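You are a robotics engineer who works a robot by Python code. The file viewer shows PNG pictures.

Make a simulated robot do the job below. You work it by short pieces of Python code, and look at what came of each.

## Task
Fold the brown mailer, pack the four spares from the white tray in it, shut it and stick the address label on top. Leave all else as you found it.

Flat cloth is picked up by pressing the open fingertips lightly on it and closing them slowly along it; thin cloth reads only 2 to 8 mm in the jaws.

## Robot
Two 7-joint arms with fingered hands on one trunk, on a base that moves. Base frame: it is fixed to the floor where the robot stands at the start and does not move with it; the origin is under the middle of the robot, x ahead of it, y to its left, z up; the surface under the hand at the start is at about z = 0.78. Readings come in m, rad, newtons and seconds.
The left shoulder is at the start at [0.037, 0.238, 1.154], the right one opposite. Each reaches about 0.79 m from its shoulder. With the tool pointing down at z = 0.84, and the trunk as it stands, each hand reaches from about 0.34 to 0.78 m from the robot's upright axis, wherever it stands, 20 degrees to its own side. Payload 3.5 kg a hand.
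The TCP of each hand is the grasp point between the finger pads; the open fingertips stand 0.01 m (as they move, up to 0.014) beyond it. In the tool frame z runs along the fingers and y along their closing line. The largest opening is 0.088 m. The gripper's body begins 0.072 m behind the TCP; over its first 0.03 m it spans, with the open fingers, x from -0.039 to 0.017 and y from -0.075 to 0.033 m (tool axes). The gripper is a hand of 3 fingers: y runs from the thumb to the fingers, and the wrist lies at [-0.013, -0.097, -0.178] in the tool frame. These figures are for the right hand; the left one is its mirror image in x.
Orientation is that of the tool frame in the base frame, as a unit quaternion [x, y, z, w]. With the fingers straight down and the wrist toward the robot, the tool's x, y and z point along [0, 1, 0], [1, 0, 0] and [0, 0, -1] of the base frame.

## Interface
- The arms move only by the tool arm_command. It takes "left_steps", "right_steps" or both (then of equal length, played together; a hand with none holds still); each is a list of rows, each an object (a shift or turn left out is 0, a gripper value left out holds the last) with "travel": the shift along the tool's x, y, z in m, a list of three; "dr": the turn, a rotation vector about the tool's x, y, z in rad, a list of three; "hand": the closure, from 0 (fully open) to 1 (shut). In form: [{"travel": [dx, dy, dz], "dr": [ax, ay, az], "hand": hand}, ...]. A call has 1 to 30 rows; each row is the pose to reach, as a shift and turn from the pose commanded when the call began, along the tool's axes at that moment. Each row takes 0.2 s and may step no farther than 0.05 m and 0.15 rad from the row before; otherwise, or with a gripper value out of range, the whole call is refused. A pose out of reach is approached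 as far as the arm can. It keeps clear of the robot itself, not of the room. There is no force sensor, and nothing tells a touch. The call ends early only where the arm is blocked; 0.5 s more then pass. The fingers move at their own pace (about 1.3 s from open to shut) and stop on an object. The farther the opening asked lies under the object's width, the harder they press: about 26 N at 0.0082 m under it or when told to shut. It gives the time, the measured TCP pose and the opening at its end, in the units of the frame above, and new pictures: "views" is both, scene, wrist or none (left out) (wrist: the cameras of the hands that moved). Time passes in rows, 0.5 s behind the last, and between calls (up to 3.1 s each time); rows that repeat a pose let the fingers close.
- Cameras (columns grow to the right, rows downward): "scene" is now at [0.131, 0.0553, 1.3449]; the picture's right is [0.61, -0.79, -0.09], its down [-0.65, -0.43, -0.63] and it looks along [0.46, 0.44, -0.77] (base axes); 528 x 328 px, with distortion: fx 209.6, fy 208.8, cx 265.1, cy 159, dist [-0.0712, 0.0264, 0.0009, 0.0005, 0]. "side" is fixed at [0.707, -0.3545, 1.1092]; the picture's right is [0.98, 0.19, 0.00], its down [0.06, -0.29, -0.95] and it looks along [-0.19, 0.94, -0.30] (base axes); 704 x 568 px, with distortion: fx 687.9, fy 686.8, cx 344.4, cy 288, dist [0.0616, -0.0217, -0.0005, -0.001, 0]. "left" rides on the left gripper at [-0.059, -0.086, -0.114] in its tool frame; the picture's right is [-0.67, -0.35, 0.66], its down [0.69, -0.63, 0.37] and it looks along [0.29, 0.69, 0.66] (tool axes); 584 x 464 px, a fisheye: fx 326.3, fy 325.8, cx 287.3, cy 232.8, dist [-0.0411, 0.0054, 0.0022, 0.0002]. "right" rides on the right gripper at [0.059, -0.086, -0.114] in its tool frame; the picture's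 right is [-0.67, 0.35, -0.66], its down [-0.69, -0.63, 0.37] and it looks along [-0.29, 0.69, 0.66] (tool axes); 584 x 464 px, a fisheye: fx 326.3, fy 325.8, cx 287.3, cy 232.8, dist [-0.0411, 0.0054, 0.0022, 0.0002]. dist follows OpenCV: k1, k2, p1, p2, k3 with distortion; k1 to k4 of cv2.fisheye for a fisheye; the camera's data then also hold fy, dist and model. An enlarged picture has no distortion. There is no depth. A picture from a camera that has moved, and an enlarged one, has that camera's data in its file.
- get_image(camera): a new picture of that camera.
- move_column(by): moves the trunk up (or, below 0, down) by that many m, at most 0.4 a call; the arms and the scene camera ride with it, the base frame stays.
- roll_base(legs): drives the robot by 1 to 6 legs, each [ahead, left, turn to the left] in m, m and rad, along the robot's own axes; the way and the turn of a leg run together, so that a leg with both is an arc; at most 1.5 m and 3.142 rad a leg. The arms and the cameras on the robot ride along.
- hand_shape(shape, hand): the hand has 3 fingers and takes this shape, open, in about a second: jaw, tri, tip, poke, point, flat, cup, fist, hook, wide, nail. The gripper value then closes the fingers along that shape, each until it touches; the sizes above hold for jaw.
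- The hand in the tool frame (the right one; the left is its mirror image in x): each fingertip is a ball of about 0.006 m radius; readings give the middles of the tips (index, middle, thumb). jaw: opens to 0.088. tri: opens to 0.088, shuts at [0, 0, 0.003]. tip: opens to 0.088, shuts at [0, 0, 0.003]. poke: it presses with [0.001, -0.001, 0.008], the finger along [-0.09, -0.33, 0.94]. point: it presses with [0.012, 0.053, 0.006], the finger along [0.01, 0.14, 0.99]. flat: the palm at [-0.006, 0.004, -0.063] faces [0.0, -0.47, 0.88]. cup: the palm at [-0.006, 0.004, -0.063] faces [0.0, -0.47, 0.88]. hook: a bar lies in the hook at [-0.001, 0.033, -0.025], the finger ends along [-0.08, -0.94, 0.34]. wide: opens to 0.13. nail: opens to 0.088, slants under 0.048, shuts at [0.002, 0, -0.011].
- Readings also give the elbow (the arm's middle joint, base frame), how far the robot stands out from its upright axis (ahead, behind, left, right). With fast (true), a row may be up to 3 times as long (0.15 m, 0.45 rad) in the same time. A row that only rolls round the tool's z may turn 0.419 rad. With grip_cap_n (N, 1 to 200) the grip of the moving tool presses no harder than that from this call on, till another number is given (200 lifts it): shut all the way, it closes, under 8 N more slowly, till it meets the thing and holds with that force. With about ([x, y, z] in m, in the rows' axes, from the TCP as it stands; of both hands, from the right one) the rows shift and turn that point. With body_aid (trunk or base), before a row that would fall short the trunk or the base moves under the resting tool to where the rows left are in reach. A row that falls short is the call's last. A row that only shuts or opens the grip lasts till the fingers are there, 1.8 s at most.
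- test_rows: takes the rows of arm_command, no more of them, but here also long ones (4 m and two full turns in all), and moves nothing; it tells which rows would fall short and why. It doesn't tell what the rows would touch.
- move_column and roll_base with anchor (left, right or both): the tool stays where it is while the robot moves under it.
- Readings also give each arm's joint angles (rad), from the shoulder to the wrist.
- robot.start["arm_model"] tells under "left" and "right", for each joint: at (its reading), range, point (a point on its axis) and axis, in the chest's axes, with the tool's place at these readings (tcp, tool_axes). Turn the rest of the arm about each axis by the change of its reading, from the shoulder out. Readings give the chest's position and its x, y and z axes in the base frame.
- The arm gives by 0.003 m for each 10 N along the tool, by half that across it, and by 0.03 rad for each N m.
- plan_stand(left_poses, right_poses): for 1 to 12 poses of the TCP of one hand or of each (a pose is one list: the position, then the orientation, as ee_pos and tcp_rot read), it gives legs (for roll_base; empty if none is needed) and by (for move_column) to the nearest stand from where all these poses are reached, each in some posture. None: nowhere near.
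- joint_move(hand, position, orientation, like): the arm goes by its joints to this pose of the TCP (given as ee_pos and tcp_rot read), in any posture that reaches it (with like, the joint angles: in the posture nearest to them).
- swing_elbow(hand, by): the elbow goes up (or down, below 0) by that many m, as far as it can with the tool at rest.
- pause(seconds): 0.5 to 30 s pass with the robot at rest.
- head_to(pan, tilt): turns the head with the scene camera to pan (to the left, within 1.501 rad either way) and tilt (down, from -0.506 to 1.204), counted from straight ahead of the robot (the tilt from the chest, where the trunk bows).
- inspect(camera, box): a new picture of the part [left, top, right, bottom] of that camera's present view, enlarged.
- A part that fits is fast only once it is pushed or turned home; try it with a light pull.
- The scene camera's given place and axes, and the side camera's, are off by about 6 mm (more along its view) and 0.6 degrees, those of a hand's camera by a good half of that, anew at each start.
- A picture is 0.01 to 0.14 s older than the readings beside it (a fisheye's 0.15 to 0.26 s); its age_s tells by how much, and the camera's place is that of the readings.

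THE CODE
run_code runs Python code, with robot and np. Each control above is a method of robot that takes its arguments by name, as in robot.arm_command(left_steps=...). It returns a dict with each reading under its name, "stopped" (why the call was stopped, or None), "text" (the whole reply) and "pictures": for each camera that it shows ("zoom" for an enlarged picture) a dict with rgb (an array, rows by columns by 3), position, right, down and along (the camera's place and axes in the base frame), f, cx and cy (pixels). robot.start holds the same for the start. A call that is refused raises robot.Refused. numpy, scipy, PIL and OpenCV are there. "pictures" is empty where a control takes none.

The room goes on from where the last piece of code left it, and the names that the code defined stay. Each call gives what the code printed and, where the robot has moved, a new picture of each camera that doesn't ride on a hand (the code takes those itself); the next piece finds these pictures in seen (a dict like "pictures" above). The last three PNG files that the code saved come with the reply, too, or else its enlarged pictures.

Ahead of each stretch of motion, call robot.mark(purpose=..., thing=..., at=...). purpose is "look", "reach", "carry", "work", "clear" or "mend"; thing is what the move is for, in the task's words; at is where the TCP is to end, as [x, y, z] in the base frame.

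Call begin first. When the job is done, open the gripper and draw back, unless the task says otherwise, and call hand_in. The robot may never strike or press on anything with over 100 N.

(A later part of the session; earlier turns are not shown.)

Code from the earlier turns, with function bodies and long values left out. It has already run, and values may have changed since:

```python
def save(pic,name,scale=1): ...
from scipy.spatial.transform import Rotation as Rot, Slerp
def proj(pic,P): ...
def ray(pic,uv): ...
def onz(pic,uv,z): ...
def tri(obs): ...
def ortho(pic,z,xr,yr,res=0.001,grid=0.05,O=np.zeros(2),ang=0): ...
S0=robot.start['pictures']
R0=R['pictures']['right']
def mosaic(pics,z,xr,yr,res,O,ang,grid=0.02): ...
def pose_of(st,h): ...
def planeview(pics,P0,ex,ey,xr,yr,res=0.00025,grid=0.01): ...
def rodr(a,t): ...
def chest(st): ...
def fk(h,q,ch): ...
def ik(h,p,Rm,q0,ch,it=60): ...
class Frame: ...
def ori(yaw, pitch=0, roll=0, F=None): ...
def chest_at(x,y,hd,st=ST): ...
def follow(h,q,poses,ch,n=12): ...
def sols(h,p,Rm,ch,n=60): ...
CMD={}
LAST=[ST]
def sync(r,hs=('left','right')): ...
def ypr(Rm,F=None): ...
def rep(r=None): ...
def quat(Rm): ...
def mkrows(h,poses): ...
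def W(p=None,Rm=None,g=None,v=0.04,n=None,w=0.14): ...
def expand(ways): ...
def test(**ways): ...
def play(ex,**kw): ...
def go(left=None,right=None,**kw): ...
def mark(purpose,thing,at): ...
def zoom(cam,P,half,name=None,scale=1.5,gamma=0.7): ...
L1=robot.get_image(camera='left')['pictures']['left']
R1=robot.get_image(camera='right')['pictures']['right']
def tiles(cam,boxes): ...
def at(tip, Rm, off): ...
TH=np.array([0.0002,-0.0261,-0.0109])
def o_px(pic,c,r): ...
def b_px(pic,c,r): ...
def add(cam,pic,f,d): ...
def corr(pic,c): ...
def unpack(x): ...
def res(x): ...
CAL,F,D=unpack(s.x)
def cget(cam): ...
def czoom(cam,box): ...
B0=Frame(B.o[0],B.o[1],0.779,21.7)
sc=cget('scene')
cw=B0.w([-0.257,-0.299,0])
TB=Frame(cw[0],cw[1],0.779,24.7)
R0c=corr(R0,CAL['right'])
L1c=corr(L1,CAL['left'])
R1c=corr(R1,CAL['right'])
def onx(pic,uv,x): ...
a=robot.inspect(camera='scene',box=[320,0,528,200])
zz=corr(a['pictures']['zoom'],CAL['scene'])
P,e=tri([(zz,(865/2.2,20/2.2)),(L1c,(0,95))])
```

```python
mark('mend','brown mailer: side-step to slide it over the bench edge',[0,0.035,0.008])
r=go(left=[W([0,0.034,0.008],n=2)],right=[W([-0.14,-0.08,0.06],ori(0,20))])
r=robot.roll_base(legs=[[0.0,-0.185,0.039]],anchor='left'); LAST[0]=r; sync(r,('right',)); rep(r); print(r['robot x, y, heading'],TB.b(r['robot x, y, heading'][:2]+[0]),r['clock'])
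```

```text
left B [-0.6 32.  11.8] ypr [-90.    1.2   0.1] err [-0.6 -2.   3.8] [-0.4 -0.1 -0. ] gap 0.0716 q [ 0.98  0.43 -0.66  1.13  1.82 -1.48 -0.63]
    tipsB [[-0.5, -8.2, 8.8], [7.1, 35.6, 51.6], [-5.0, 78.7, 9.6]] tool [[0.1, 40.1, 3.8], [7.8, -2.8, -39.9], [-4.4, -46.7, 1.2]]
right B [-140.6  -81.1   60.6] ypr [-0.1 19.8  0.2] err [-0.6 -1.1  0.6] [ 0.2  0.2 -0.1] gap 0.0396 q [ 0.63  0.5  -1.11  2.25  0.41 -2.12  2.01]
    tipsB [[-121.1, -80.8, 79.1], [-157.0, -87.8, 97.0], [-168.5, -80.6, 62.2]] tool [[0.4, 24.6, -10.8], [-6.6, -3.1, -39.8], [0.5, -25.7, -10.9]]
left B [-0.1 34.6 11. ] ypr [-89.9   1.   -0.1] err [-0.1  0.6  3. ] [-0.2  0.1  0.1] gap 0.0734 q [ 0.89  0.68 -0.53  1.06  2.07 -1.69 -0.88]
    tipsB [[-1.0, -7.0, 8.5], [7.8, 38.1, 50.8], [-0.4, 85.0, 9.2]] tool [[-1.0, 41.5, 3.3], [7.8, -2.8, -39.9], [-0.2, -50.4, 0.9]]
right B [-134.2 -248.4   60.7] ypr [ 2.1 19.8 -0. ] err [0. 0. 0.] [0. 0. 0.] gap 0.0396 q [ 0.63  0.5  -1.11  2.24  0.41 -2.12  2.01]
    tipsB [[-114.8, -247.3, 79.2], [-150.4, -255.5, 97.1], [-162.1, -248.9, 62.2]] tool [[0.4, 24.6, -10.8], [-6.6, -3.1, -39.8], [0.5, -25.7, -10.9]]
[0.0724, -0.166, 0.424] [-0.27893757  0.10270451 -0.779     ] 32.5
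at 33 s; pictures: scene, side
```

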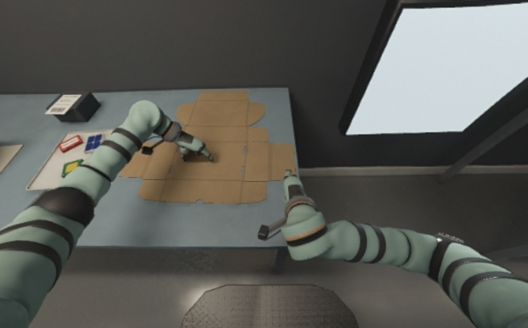

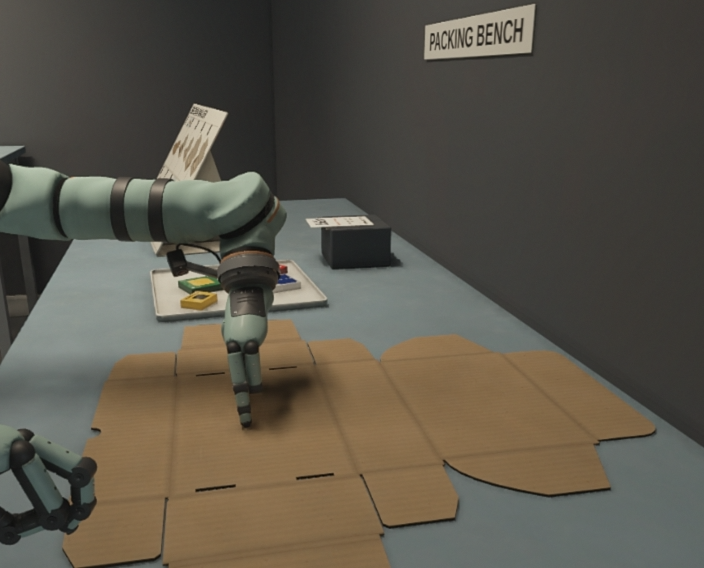

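```python
c=B0.w([0.009,0.007,0]); Bc=Frame(c[0],c[1],0.779,22.7)
c=TB.w([0.16,0.085,0]); B=Frame(c[0],c[1],0.779,24.7)
pl=Bc.b(CMD['left'][0]); Rl_=B.R@Bc.R.T@CMD['left'][1]; print(pl,ypr(Rl_))
pl0=B.b(CMD['left'][0]); Rl0=CMD['left'][1]
Rs=ori(25,28)
t=test(left=[W(pl,Rl_,v=0.025)],right=[W(at([-0.172,-0.108,0.04],Rs,TH),Rs),W(at([-0.172,-0.108,-0.009],Rs,TH)),W(at([-0.142,-0.103,-0.009],Rs,TH)),W(at([-0.08,-0.09,0.06],ori(10,10),TH),ori(10,10))])
```

```text
[-0.00852741  0.02715296  0.009     ] [-91.    0.8  -0. ]
TEST rows 16 every row is in reach
left fingertips at the last pose, as now bent (base frame): [[0.473, -0.014, 0.79], [0.463, 0.028, 0.833], [0.438, 0.068, 0.791]]
right fingertips at the last pose, as now bent (base frame): [[0.485, -0.084, 0.848], [0.462, -0.11, 0.871], [0.443, -0.113, 0.839]]
at 35 s; pictures: scene, side
```

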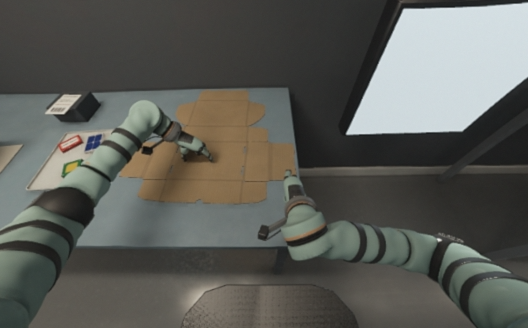

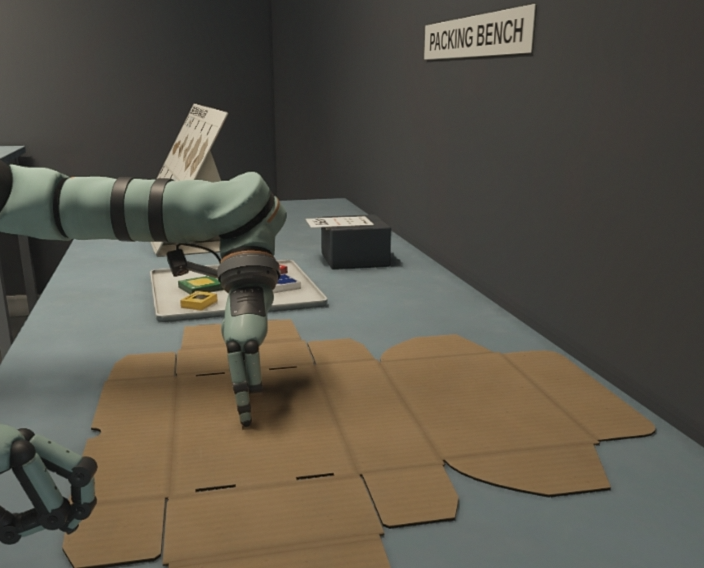

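```python
mark('carry','brown mailer: slide it to overhang the bench edge',pl)
pm=pl0+(pl-pl0)*0.35
r=go(left=[W(pm,v=0.014)],right=[W(at([-0.176,-0.108,0.04],Rs,TH),Rs)])
def topview(name,F=None,z=0.003,xr=(-0.2,0.42),yr=(-0.32,0.32),res=0.0006,cam='scene',grid=0.02):
    F=F or B; pic=cget(cam); cs=proj(pic,F.w([[x,y,z] for x in xr for y in yr])); h,w=pic['rgb'].shape[:2]
    lo=np.clip(cs.min(0),0,[w,h]); hi=np.clip(cs.max(0),0,[w,h]); pics=[pic]
    xs=np.linspace(lo[0],hi[0],3); ys=np.linspace(lo[1],hi[1],3)
    for i in range(2):
        for j in range(2): pics.append(czoom(cam,[max(0,xs[i]-3),max(0,ys[j]-3),min(w,xs[i+1]+3),min(h,ys[j+1]+3)]))
    mosaic(pics,F.o[2]+z,xr,yr,res,F.o[:2],np.radians(F.deg),grid).save(name); return pics
_=topview('o1.png',Bc,yr=(-0.42,0.32),xr=(-0.26,0.42),res=0.0007); print(Bc.b(CMD['left'][0])-pl)
```

```text
left B [ 69.3 162.7  13.2] ypr [-92.9   1.   -0.1] err [-1.8  1.   4.2] [-0.2  0.1  0.1] gap 0.0744 q [ 0.8   0.66 -0.59  1.38  1.95 -1.57 -0.66]
    tipsB [[65.7, 112.1, 12.5], [77.4, 165.8, 53.0], [71.7, 213.0, 11.4]] tool [[-1.1, 50.7, 1.6], [7.8, -2.8, -39.9], [-0.2, -50.4, 0.9]]
right B [-150.6  -96.8   42.8] ypr [24.9 28.1  0.1] err [-0.2 -0.5  0.2] [ 0.1 -0.  -0.1] gap 0.0396 q [-0.39  0.54 -0.6   2.52 -0.04 -0.79  0.61]
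    tipsB [[-135.7, -89.4, 63.9], [-167.3, -111.8, 76.4], [-176.0, -108.0, 40.3]] tool [[0.4, 24.6, -10.8], [-6.6, -3.1, -39.8], [0.5, -25.7, -10.9]]
[-0.0403572  -0.07388257  0.        ]
at 38 s; pictures: scene, side, o1.png
```

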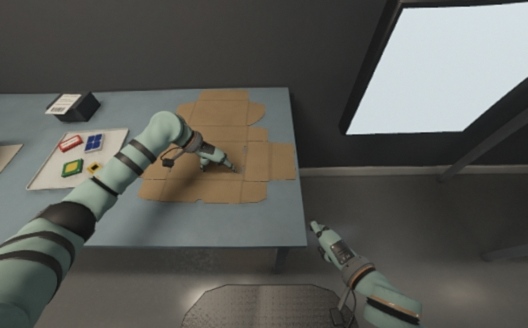

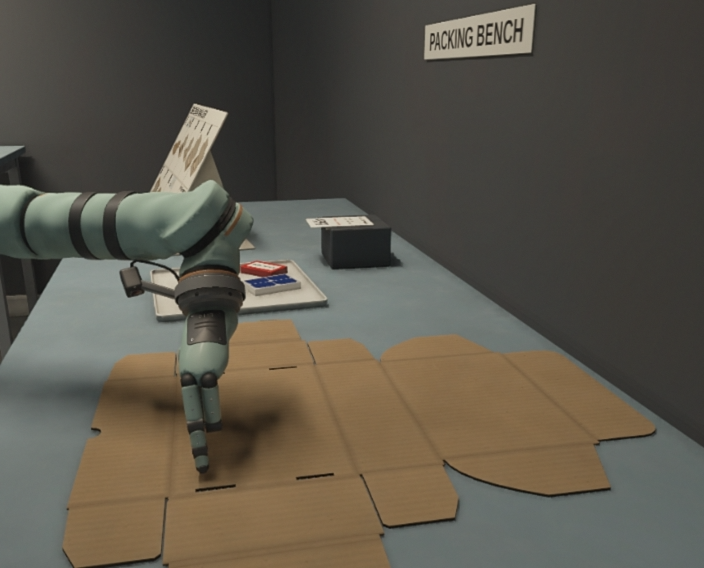

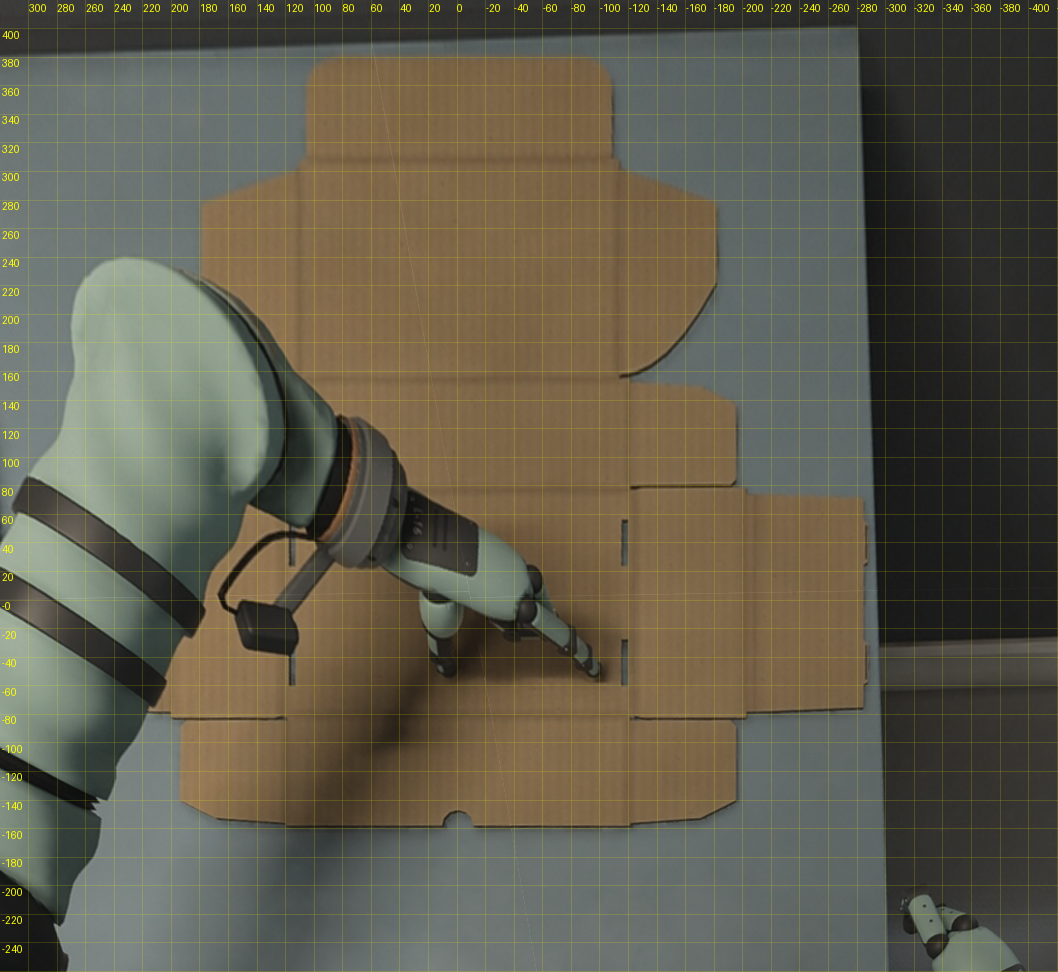

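```python
import re,ast
def cmd_now(h):
    r=robot.test_rows(**{h+'_steps':[{'travel':[0,0,0],'dr':[0,0,0]}]})
    m=re.search(r'base frame\): (\[\[.*\]\])',r['text']); tips=np.array(ast.literal_eval(m.group(1)))
    return tips,r
for h in ('left','right'):
    tips,r=cmd_now(h); loc=np.array(LAST[0][h+'_fingertips'])
    print(h,list(r.keys())); print(np.round((tips-(CMD[h][0]+loc@CMD[h][1].T))@B.R*1000,1))
print(LAST[0]['text'])
```

```text
left ['stopped', 'text', 'every row is in reach', 'left fingertips at the last pose, as now bent (base frame)', 'pictures']
[[-1.   1.1  5.9]
 [-2.8  0.3  5.1]
 [-1.1 -0.3  4.6]]
right ['stopped', 'text', 'every row is in reach', 'right fingertips at the last pose, as now bent (base frame)', 'pictures']
[[ 0.8  0.8  0.3]
 [ 0.4 -0.6 -0.3]
 [ 0.1 -0.2 -0.2]]
clock: 37.7
left_ee_pos: [0.4736, 0.1781, 0.7922]
left_tcp_rot: [0.982, 0.189, 0.001, 0.009]
left_finger_gap: 0.0744
left_shape: nail
left_fingertips: [[-0.0011, 0.0507, 0.0016], [0.0078, -0.0028, -0.0399], [-0.0002, -0.0504, 0.0009]]
left_joint angles: [0.805, 0.665, -0.592, 1.382, 1.946, -1.574, -0.656]
left_elbow: [0.1606, 0.2889, 0.9719]
right_ee_pos: [0.3822, -0.1495, 0.8218]
right_tcp_rot: [0.335, 0.91, 0.228, 0.083]
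right_finger_gap: 0.0396
right_shape: nail
right_fingertips: [[0.0004, 0.0246, -0.0108], [-0.0066, -0.0031, -0.0398], [0.0005, -0.0257, -0.0109]]
right_joint angles: [-0.387, 0.538, -0.597, 2.515, -0.037, -0.789, 0.606]
right_elbow: [0.1524, -0.5444, 0.9051]
left joints allow a turn about the tool's z of: [3.316, -2.967]
right joints allow a turn about the tool's z of: [0.524, -5.061]
trunk travel left (down, up): [-0.225, 0.229]
robot x, y, heading: [0.0723, -0.1658, 0.424]
stands out: [0.584, 0.264, 0.459, 0.448]
chest position: [0.0848, -0.1619, 1.1463]
chest axes: [[0.9023, 0.4069, -0.1422], [-0.4111, 0.9116, -0.0001], [0.1296, 0.0586, 0.9898]]
head pan, tilt: [0.0, 0.799]
at 41 s; pictures: scene, side
```

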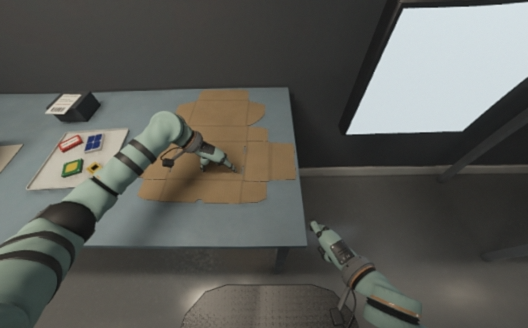

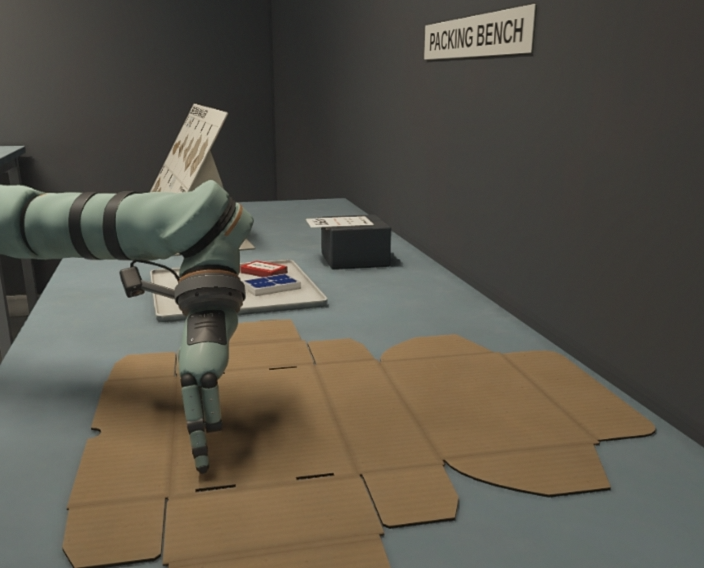

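```python
def cmd_sync(verbose=True):
    probes=[[0.2003,0.0002,0.0004],[-0.0002,0.2005,-0.0003],[0.0005,-0.0004,-0.2002],[-0.1997,-0.2001,0.1003]]
    got={'left':[],'right':[]}
    for t in probes:
        row=[{'travel':t,'dr':[0,0,0]}]
        r=robot.test_rows(left_steps=row,right_steps=row)
        for h in got: got[h].append(np.array(r[h+' fingertips at the last pose, as now bent (base frame)'],float))
    for h in got:
        loc=np.array(LAST[0][h+'_fingertips']); A=np.concatenate([loc+t for t in probes]); Bp=np.concatenate(got[h])
        Q,_=Rot.align_vectors(Bp-Bp.mean(0),A-A.mean(0)); Q=Q.as_matrix(); p=Bp.mean(0)-Q@A.mean(0)
        resid=np.abs(Bp-(p+A@Q.T)).max()
        d=(p-CMD[h][0])@B.R*1000; a=np.degrees(Rot.from_matrix(Q@CMD[h][1].T).magnitude())
        if np.linalg.norm(d)>0.6 or a>0.25:
            if verbose: print('rebased',h,np.round(d,1),round(a,2),'resid',round(resid*1000,1))
            CMD[h]=(p,Q)
cmd_sync(); rep()
```

```text
rebased left [-1.6  0.3  5.3] 0.26 resid 1.1
left B [ 69.3 162.7  13.2] ypr [-92.9   1.   -0.1] err [-0.2  0.7 -1.1] [ 0.   0.2 -0. ] gap 0.0744 q [ 0.8   0.66 -0.59  1.38  1.95 -1.57 -0.66]
    tipsB [[65.7, 112.1, 12.5], [77.4, 165.8, 53.0], [71.7, 213.0, 11.4]] tool [[-1.1, 50.7, 1.6], [7.8, -2.8, -39.9], [-0.2, -50.4, 0.9]]
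right B [-150.6  -96.8   42.8] ypr [24.9 28.1  0.1] err [-0.2 -0.5  0.2] [ 0.1 -0.  -0.1] gap 0.0396 q [-0.39  0.54 -0.6   2.52 -0.04 -0.79  0.61]
    tipsB [[-135.7, -89.4, 63.9], [-167.3, -111.8, 76.4], [-176.0, -108.0, 40.3]] tool [[0.4, 24.6, -10.8], [-6.6, -3.1, -39.8], [0.5, -25.7, -10.9]]
at 43 s; pictures: scene, side
```

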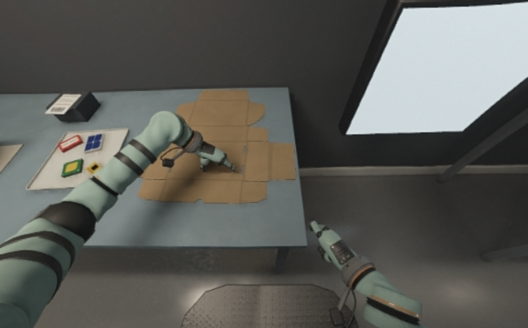

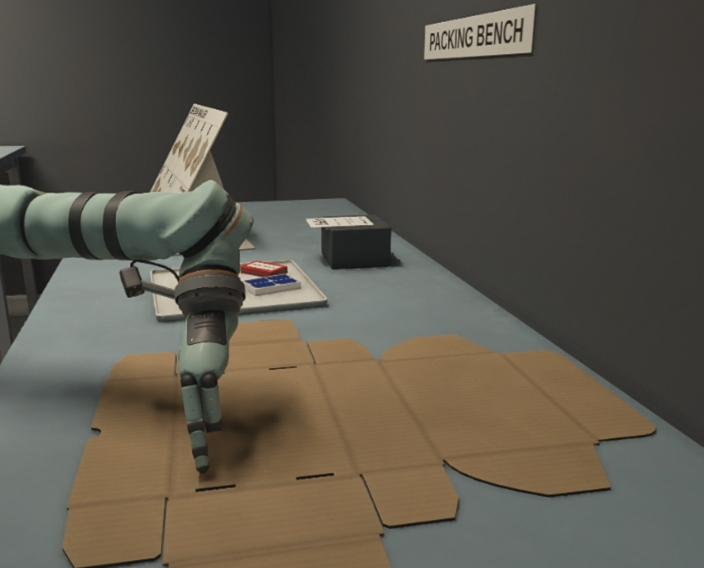

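```python
def go(left=None,right=None,**kw):
    ways={h:w for h,w in (('left',left),('right',right)) if w}
    r=play(expand(ways),**kw); cmd_sync(); return r
pl=np.array([0.0,0.03,0.0082])
def inB(F,p): return B.b(F.w(p))
Rl0=ori(-90,0.3,F=Bc); pl0=inB(Bc,pl)
mark('mend','brown mailer: slide it to overhang the bench edge',pl)
r=go(left=[W(pl0+[0,0,0.009],Rl0,v=0.03),W(pl0,n=3),W(pl0+(pl-pl0)*0.3,v=0.012)])
_=topview('o1.png',Bc,yr=(-0.42,0.32),xr=(-0.26,0.42),res=0.0007); print(Bc.b(CMD['left'][0])-pl)
```

```text
left B [ 87.3 174.8  11.1] ypr [-91.9   0.9   0.2] err [1.5 0.1 2.9] [-0.6 -0.2  0.1] gap 0.0722 q [ 0.83  0.65 -0.58  1.29  1.96 -1.58 -0.71]
    tipsB [[86.1, 134.0, 7.6], [95.1, 177.9, 51.0], [87.7, 221.1, 9.1]] tool [[0.1, 40.7, 4.1], [7.8, -2.8, -39.9], [-1.1, -46.4, 1.3]]
right B [-150.9  -96.8   42.7] ypr [24.9 28.1  0.1] err [-0.6 -0.5  0.1] [ 0.1 -0.  -0.1] gap 0.0396 q [-0.39  0.54 -0.6   2.51 -0.04 -0.79  0.61]
    tipsB [[-136.0, -89.5, 63.8], [-167.6, -111.9, 76.3], [-176.4, -108.1, 40.2]] tool [[0.4, 24.6, -10.8], [-6.6, -3.1, -39.8], [0.5, -25.7, -10.9]]
rebased left [-0.7 -0.2 -0.6] 0.03 resid 1.2
[-0.03527879 -0.06345303 -0.00063313]
at 48 s; pictures: scene, side, o1.png
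```

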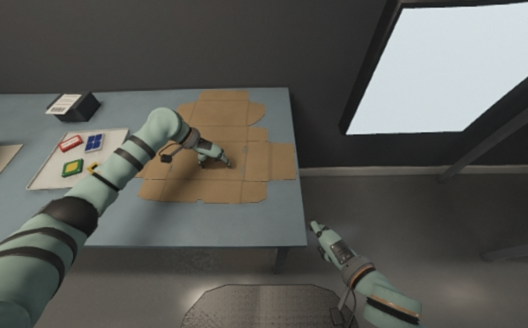

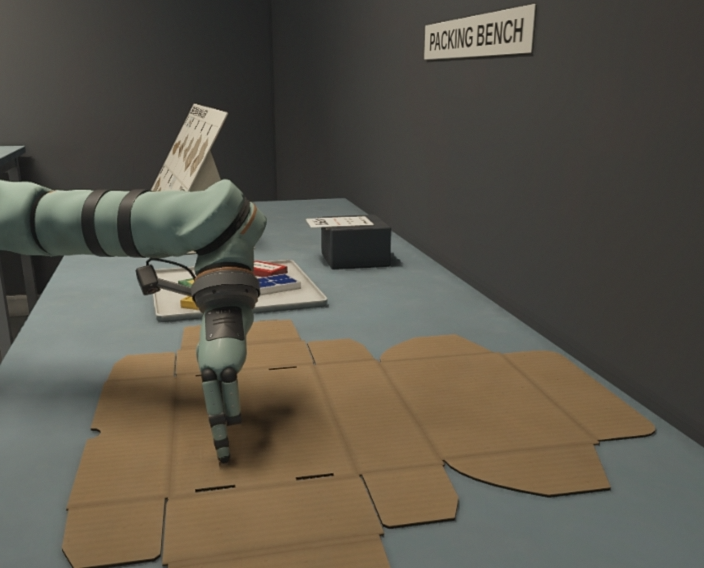

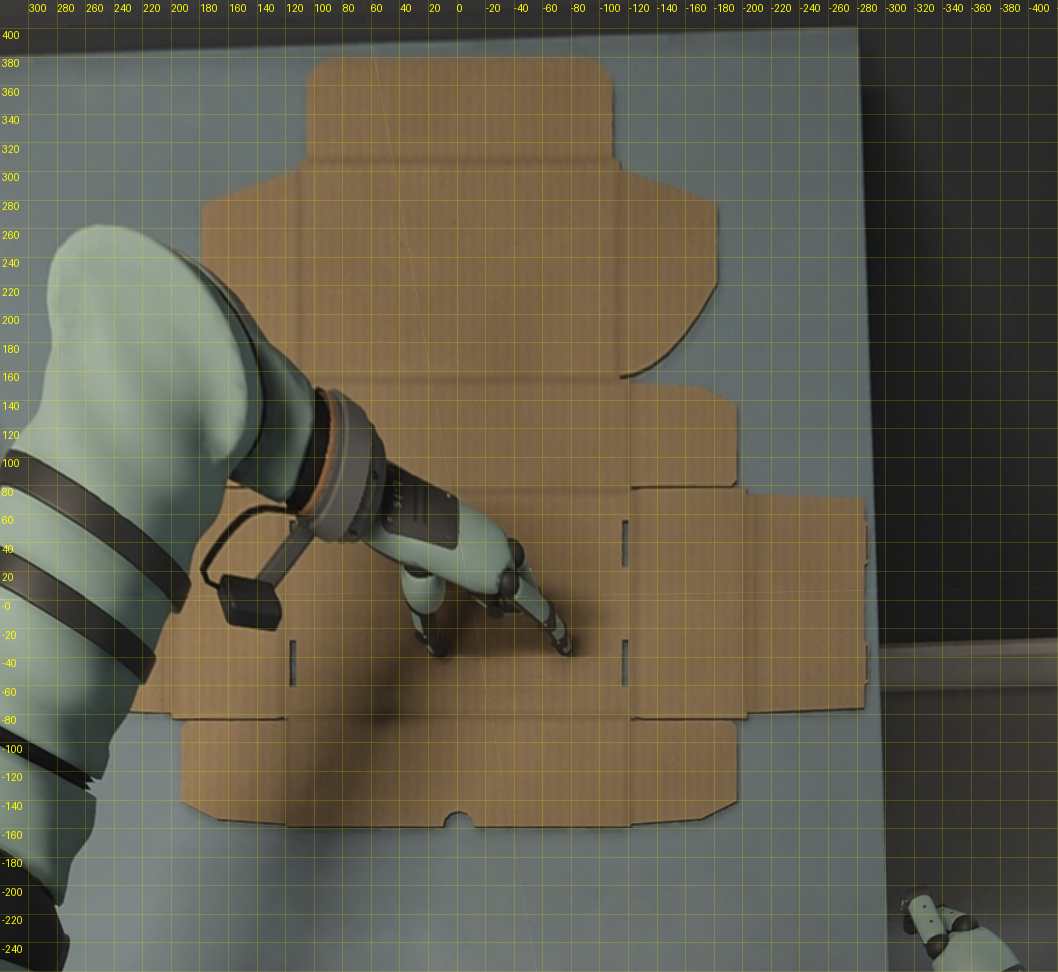

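```python
c=Bc.w([-0.001,0,0]); B=Frame(c[0],c[1],0.779,22.7)
R11=ori(0,11); TH=np.array([0.0003,-0.0259,-0.0109]); YP=-0.026
plc=B.b(CMD['left'][0])
wl=[W(plc+[0,0,0.012],n=2),W([0.015,0.002,0.02],ori(-90,0.5)),W([0.015,0.002,0.0062],n=3),None]
wr=[W(at([-0.25,-0.25,0.06],ori(20,24),TH),ori(20,24)),W(at([-0.178,YP,0.035],R11,TH),R11),W(at([-0.169,YP,0.0078],R11,TH)),W(at([-0.1595,YP,0.0078],R11,TH),v=0.0033)]
print(B.b(CMD['right'][0]))
wr[0]=W(B.b(CMD['right'][0])+[0.03,0.05,0.015],ori(20,24))
t=test(left=wl,right=wr)
```

```text
[-0.26030401 -0.31224828  0.04262908]
TEST rows 15 right hand would fall short: row 6 (row 6: the arm would meet the robot's body; short by 0.019 m and 0.035 rad; another posture of the arm reaches the last pose; with body_aid the robot looks for a place from which the rows are in reach)
left fingertips at the last pose, as now bent (base frame): [[0.531, 0.21, 0.782], [0.521, 0.253, 0.825], [0.495, 0.289, 0.784]]
right fingertips at the last pose, as now bent (base frame): [[0.411, 0.174, 0.797], [0.384, 0.154, 0.82], [0.365, 0.155, 0.787]]
at 50 s; pictures: scene, side
```

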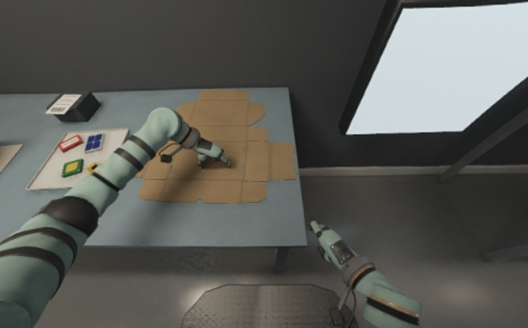

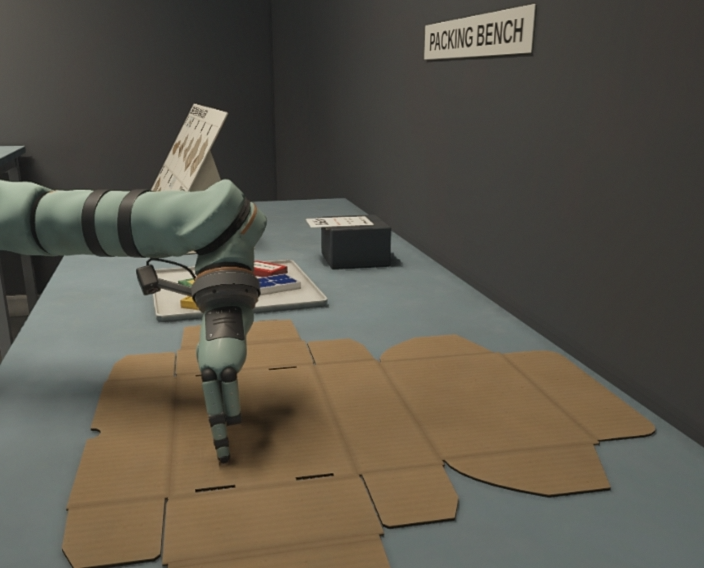

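```python
for yaw in (0,12,20):
    R11=ori(yaw,11)
    wr=[W([-0.15,-0.24,0.06],ori(25,15)),W(at([-0.170,YP,0.035],R11,TH),R11),W(at([-0.169,YP,0.0078],R11,TH)),W(at([-0.1595,YP,0.0078],R11,TH),v=0.0033)]
    t=test(left=wl,right=wr)
```

```text
TEST rows 16 right hand would fall short: row 9 (row 9: the arm would meet the robot's body; short by 0.011 m and 0.017 rad; another posture of the arm reaches the last pose; with body_aid the robot looks for a place from which the rows are in reach)
left fingertips at the last pose, as now bent (base frame): [[0.531, 0.209, 0.783], [0.521, 0.253, 0.825], [0.494, 0.288, 0.784]]
right fingertips at the last pose, as now bent (base frame): [[0.411, 0.174, 0.797], [0.384, 0.154, 0.82], [0.365, 0.155, 0.787]]
TEST rows 16 every row is in reach
left fingertips at the last pose, as now bent (base frame): [[0.531, 0.209, 0.783], [0.521, 0.253, 0.825], [0.494, 0.288, 0.784]]
right fingertips at the last pose, as now bent (base frame): [[0.406, 0.183, 0.797], [0.383, 0.158, 0.82], [0.365, 0.155, 0.787]]
TEST rows 16 every row is in reach
left fingertips at the last pose, as now bent (base frame): [[0.53, 0.21, 0.782], [0.521, 0.253, 0.825], [0.494, 0.288, 0.784]]
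right fingertips at the last pose, as now bent (base frame): [[0.401, 0.189, 0.797], [0.382, 0.16, 0.82], [0.365, 0.155, 0.787]]
at 52 s; pictures: scene, side
```

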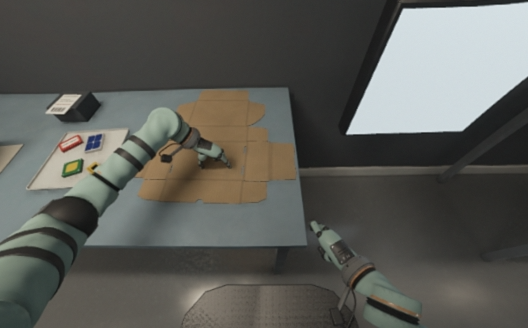

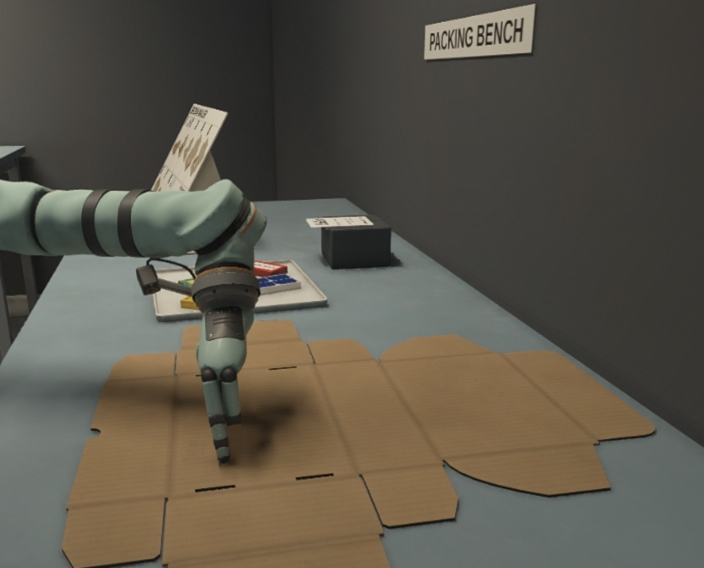

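```python
R11=ori(14,11)
wr=[W([-0.15,-0.24,0.06],ori(25,15)),W(at([-0.170,YP,0.035],R11,TH),R11),W(at([-0.169,YP,0.008],R11,TH)),W(at([-0.1588,YP,0.008],R11,TH),v=0.0035)]
mark('mend','front wall of the mailer: nail into its edge',at([-0.1588,YP,0.008],R11,TH))
r=go(left=wl,right=wr)
z1=zoom('side',B.w([-0.157,YP,0.01]),60,'z1.png')
z3=zoom('left',B.w([-0.157,YP,0.005]),50,'z3.png')
```

```text
left B [16.   2.5  9. ] ypr [-90.    0.2   0.1] err [1.  0.5 2.8] [ 0.3 -0.1  0. ] gap 0.0833 q [ 0.98  0.59 -0.56  0.91  2.01 -1.66 -0.9 ]
    tipsB [[15.3, -49.6, 7.9], [23.7, 5.5, 48.9], [16.9, 53.6, 8.4]] tool [[-0.7, 52.1, 1.3], [7.8, -2.8, -39.9], [0.9, -51.1, 0.4]]
right B [-132.7  -17.9    2.6] ypr [14.2 10.9 -0.1] err [-0.7  1.7  0.4] [-0.1  0.1  0.2] gap 0.0396 q [ 0.9  -0.12 -1.17  1.38  0.36 -1.69  1.78]
    tipsB [[-110.8, -11.8, 18.2], [-141.4, -26.9, 41.1], [-160.8, -23.6, 7.8]] tool [[0.5, 25.3, -11.0], [-6.6, -3.1, -39.8], [1.4, -27.1, -10.5]]
rebased left [ 1.  -0.1  0.1] 0.03 resid 1.0
rebased right [0.6 0.2 0.2] 0.09 resid 1.0
at 56 s; pictures: scene, side, z1.png, z3.png
```

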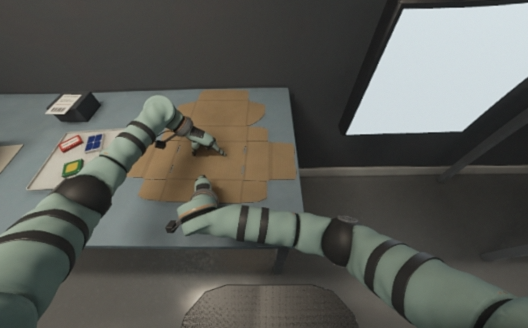

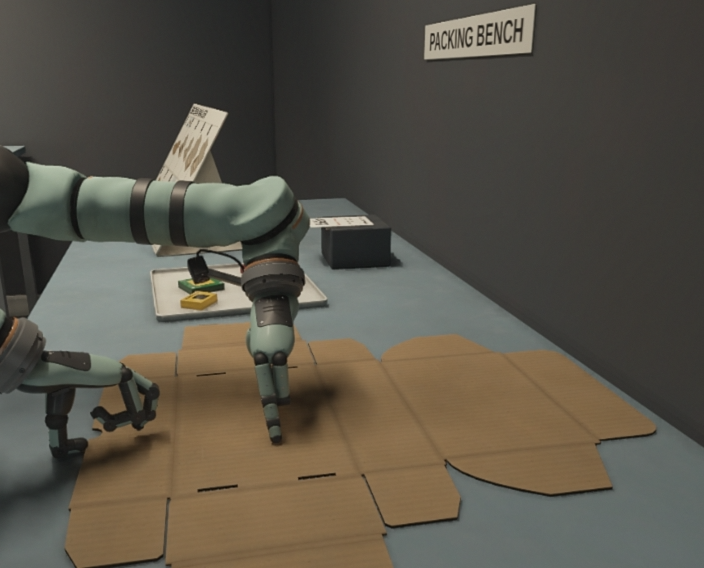

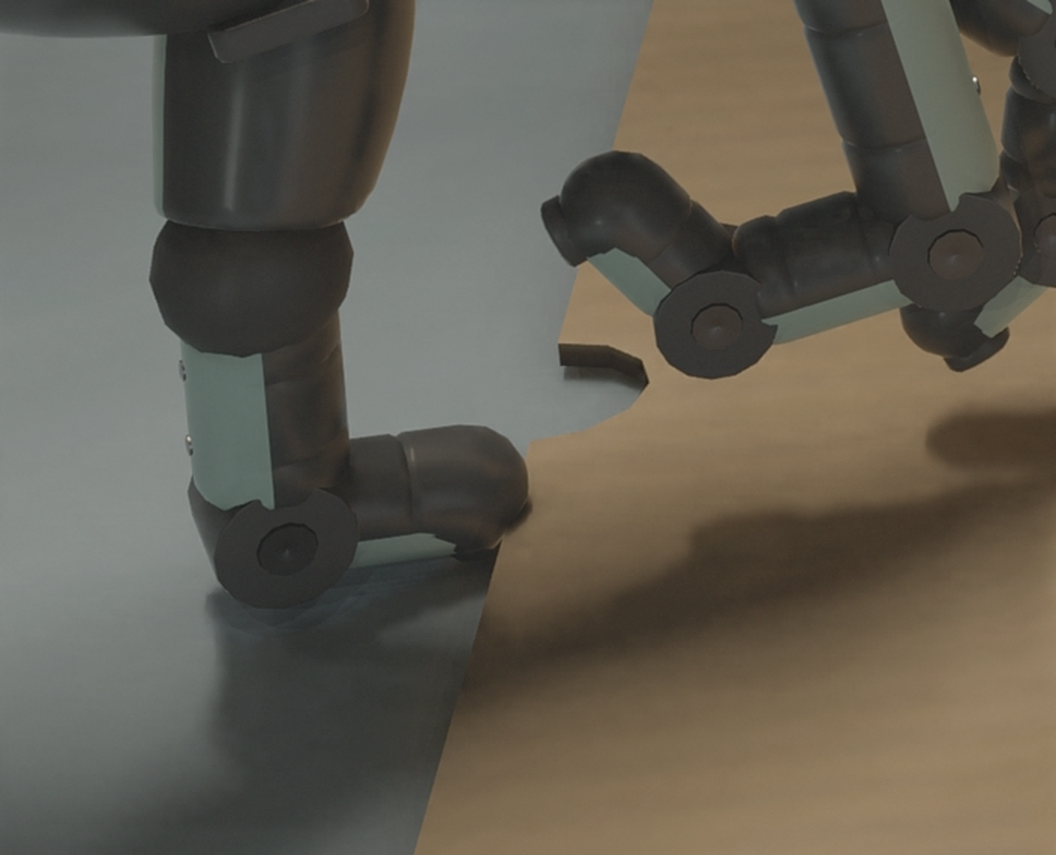

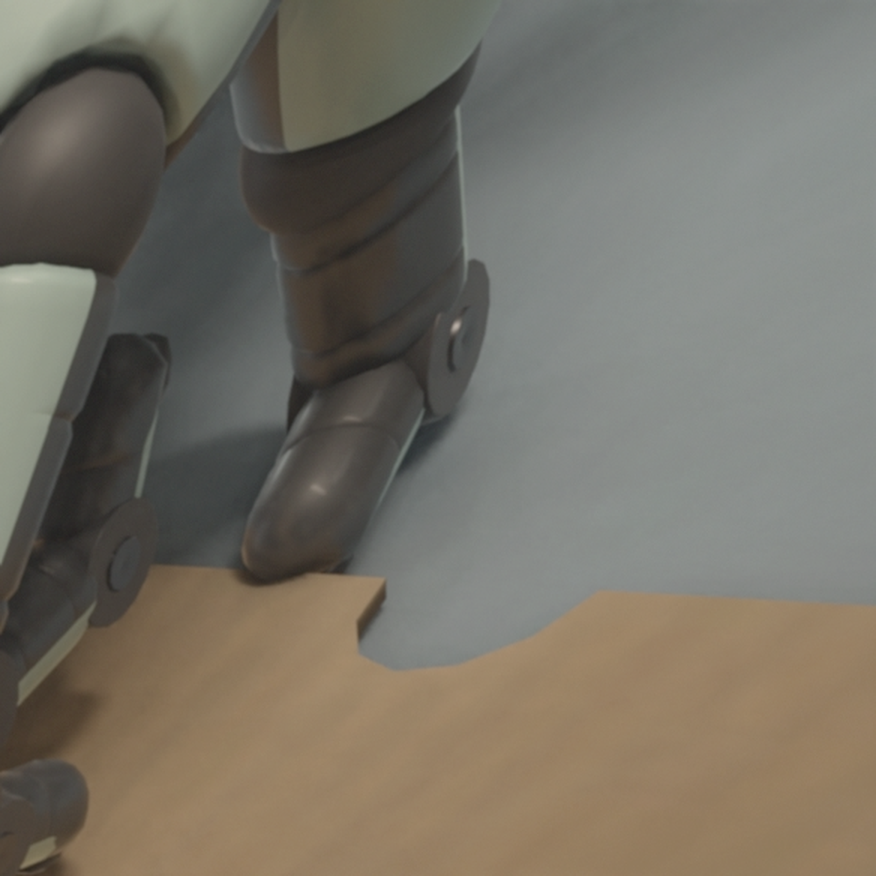

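```python
HOLD=W()
c0_=np.array([-0.1583,YP,0.008]); Lw=0.0775
def arcp(deg): t=np.radians(deg); return c0_+[Lw*(1-np.cos(t)),0,Lw*np.sin(t)]
mark('work','front wall of the mailer',at(arcp(16),R11,TH))
r=go(left=[HOLD],right=[W(at(arcp(a),R11,TH)) for a in (1.5,3.5,6,9,12,16)])
z1=zoom('side',B.w([-0.15,YP,0.02]),70,'z1.png')
```

```text
left B [16.8  2.3 10.5] ypr [-90.2   0.2   0.2] err [0.7 0.3 4.2] [ 0.3 -0.2 -0.2] gap 0.0777 q [ 0.98  0.59 -0.56  0.92  2.01 -1.66 -0.9 ]
    tipsB [[15.7, -47.3, 8.9], [24.4, 5.2, 50.4], [17.0, 52.2, 10.2]] tool [[-0.9, 49.6, 1.7], [7.8, -2.8, -39.9], [0.1, -49.9, 0.2]]
right B [-129.7  -19.    22.4] ypr [14.2 11.  -0.2] err [-1.2  0.6 -1.2] [-0.2 -0.   0.2] gap 0.0414 q [ 1.05 -0.06 -1.26  1.43  0.55 -1.77  1.92]
    tipsB [[-107.8, -13.0, 38.0], [-138.4, -27.9, 60.9], [-156.5, -25.7, 28.5]] tool [[0.5, 25.3, -11.0], [-6.6, -3.1, -39.8], [0.1, -25.9, -11.2]]
at 59 s; pictures: scene, side, z1.png
```

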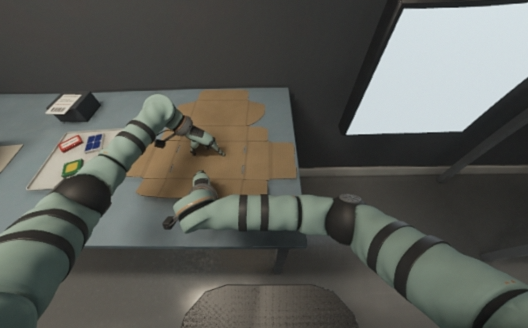

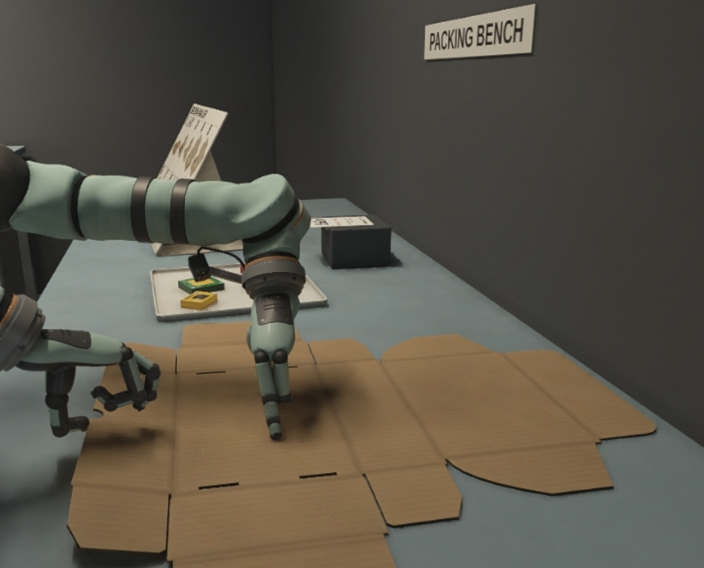

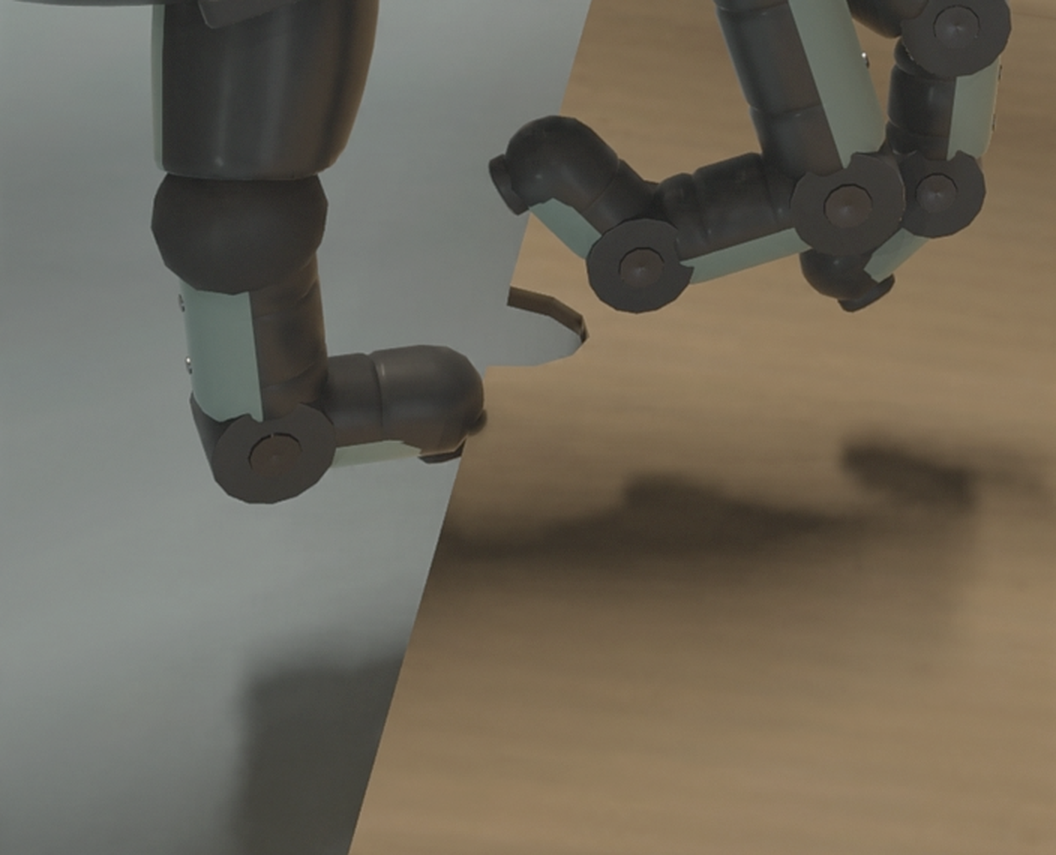

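```python
def arcp(deg,dr=0.0): t=np.radians(deg); return c0_+[Lw-(Lw+dr)*np.cos(t),0,(Lw+dr)*np.sin(t)]
mark('work','front wall of the mailer',at(arcp(55),R11,TH))
r=go(left=[HOLD],right=[W(at(arcp(a,d),R11,TH)) for a,d in ((20,-0.001),(25,-0.0012),(31,-0.001),(37,-0.0005),(43,0),(49,0.0),(55,0.0))])
z1=zoom('side',B.w([-0.11,YP-0.05,0.04]),130,'z1.png')
```

```text
left B [16.8  2.6 10.3] ypr [-90.3  -0.2   0.3] err [0.8 0.7 4. ] [ 0.7 -0.2 -0.3] gap 0.0795 q [ 0.98  0.59 -0.56  0.92  2.01 -1.66 -0.9 ]
    tipsB [[16.2, -48.0, 8.9], [24.4, 5.2, 50.2], [16.6, 52.6, 9.7]] tool [[-0.3, 50.6, 1.2], [7.8, -2.8, -39.9], [-0.5, -50.0, 0.8]]
right B [-98.3 -19.2  64.8] ypr [14.1 11.1 -0.2] err [ 0.2  0.5 -0.9] [-0.2 -0.2  0.2] gap 0.0412 q [ 1.24 -0.   -1.26  1.43  0.74 -1.76  1.96]
    tipsB [[-76.5, -13.1, 80.5], [-107.2, -28.1, 103.3], [-125.2, -20.7, 73.1]] tool [[0.5, 25.3, -11.0], [-6.6, -3.1, -39.8], [5.0, -24.3, -13.3]]
rebased right [-0.4 -0.3 -0.6] 0.1 resid 1.5
at 62 s; pictures: scene, side, z1.png
```

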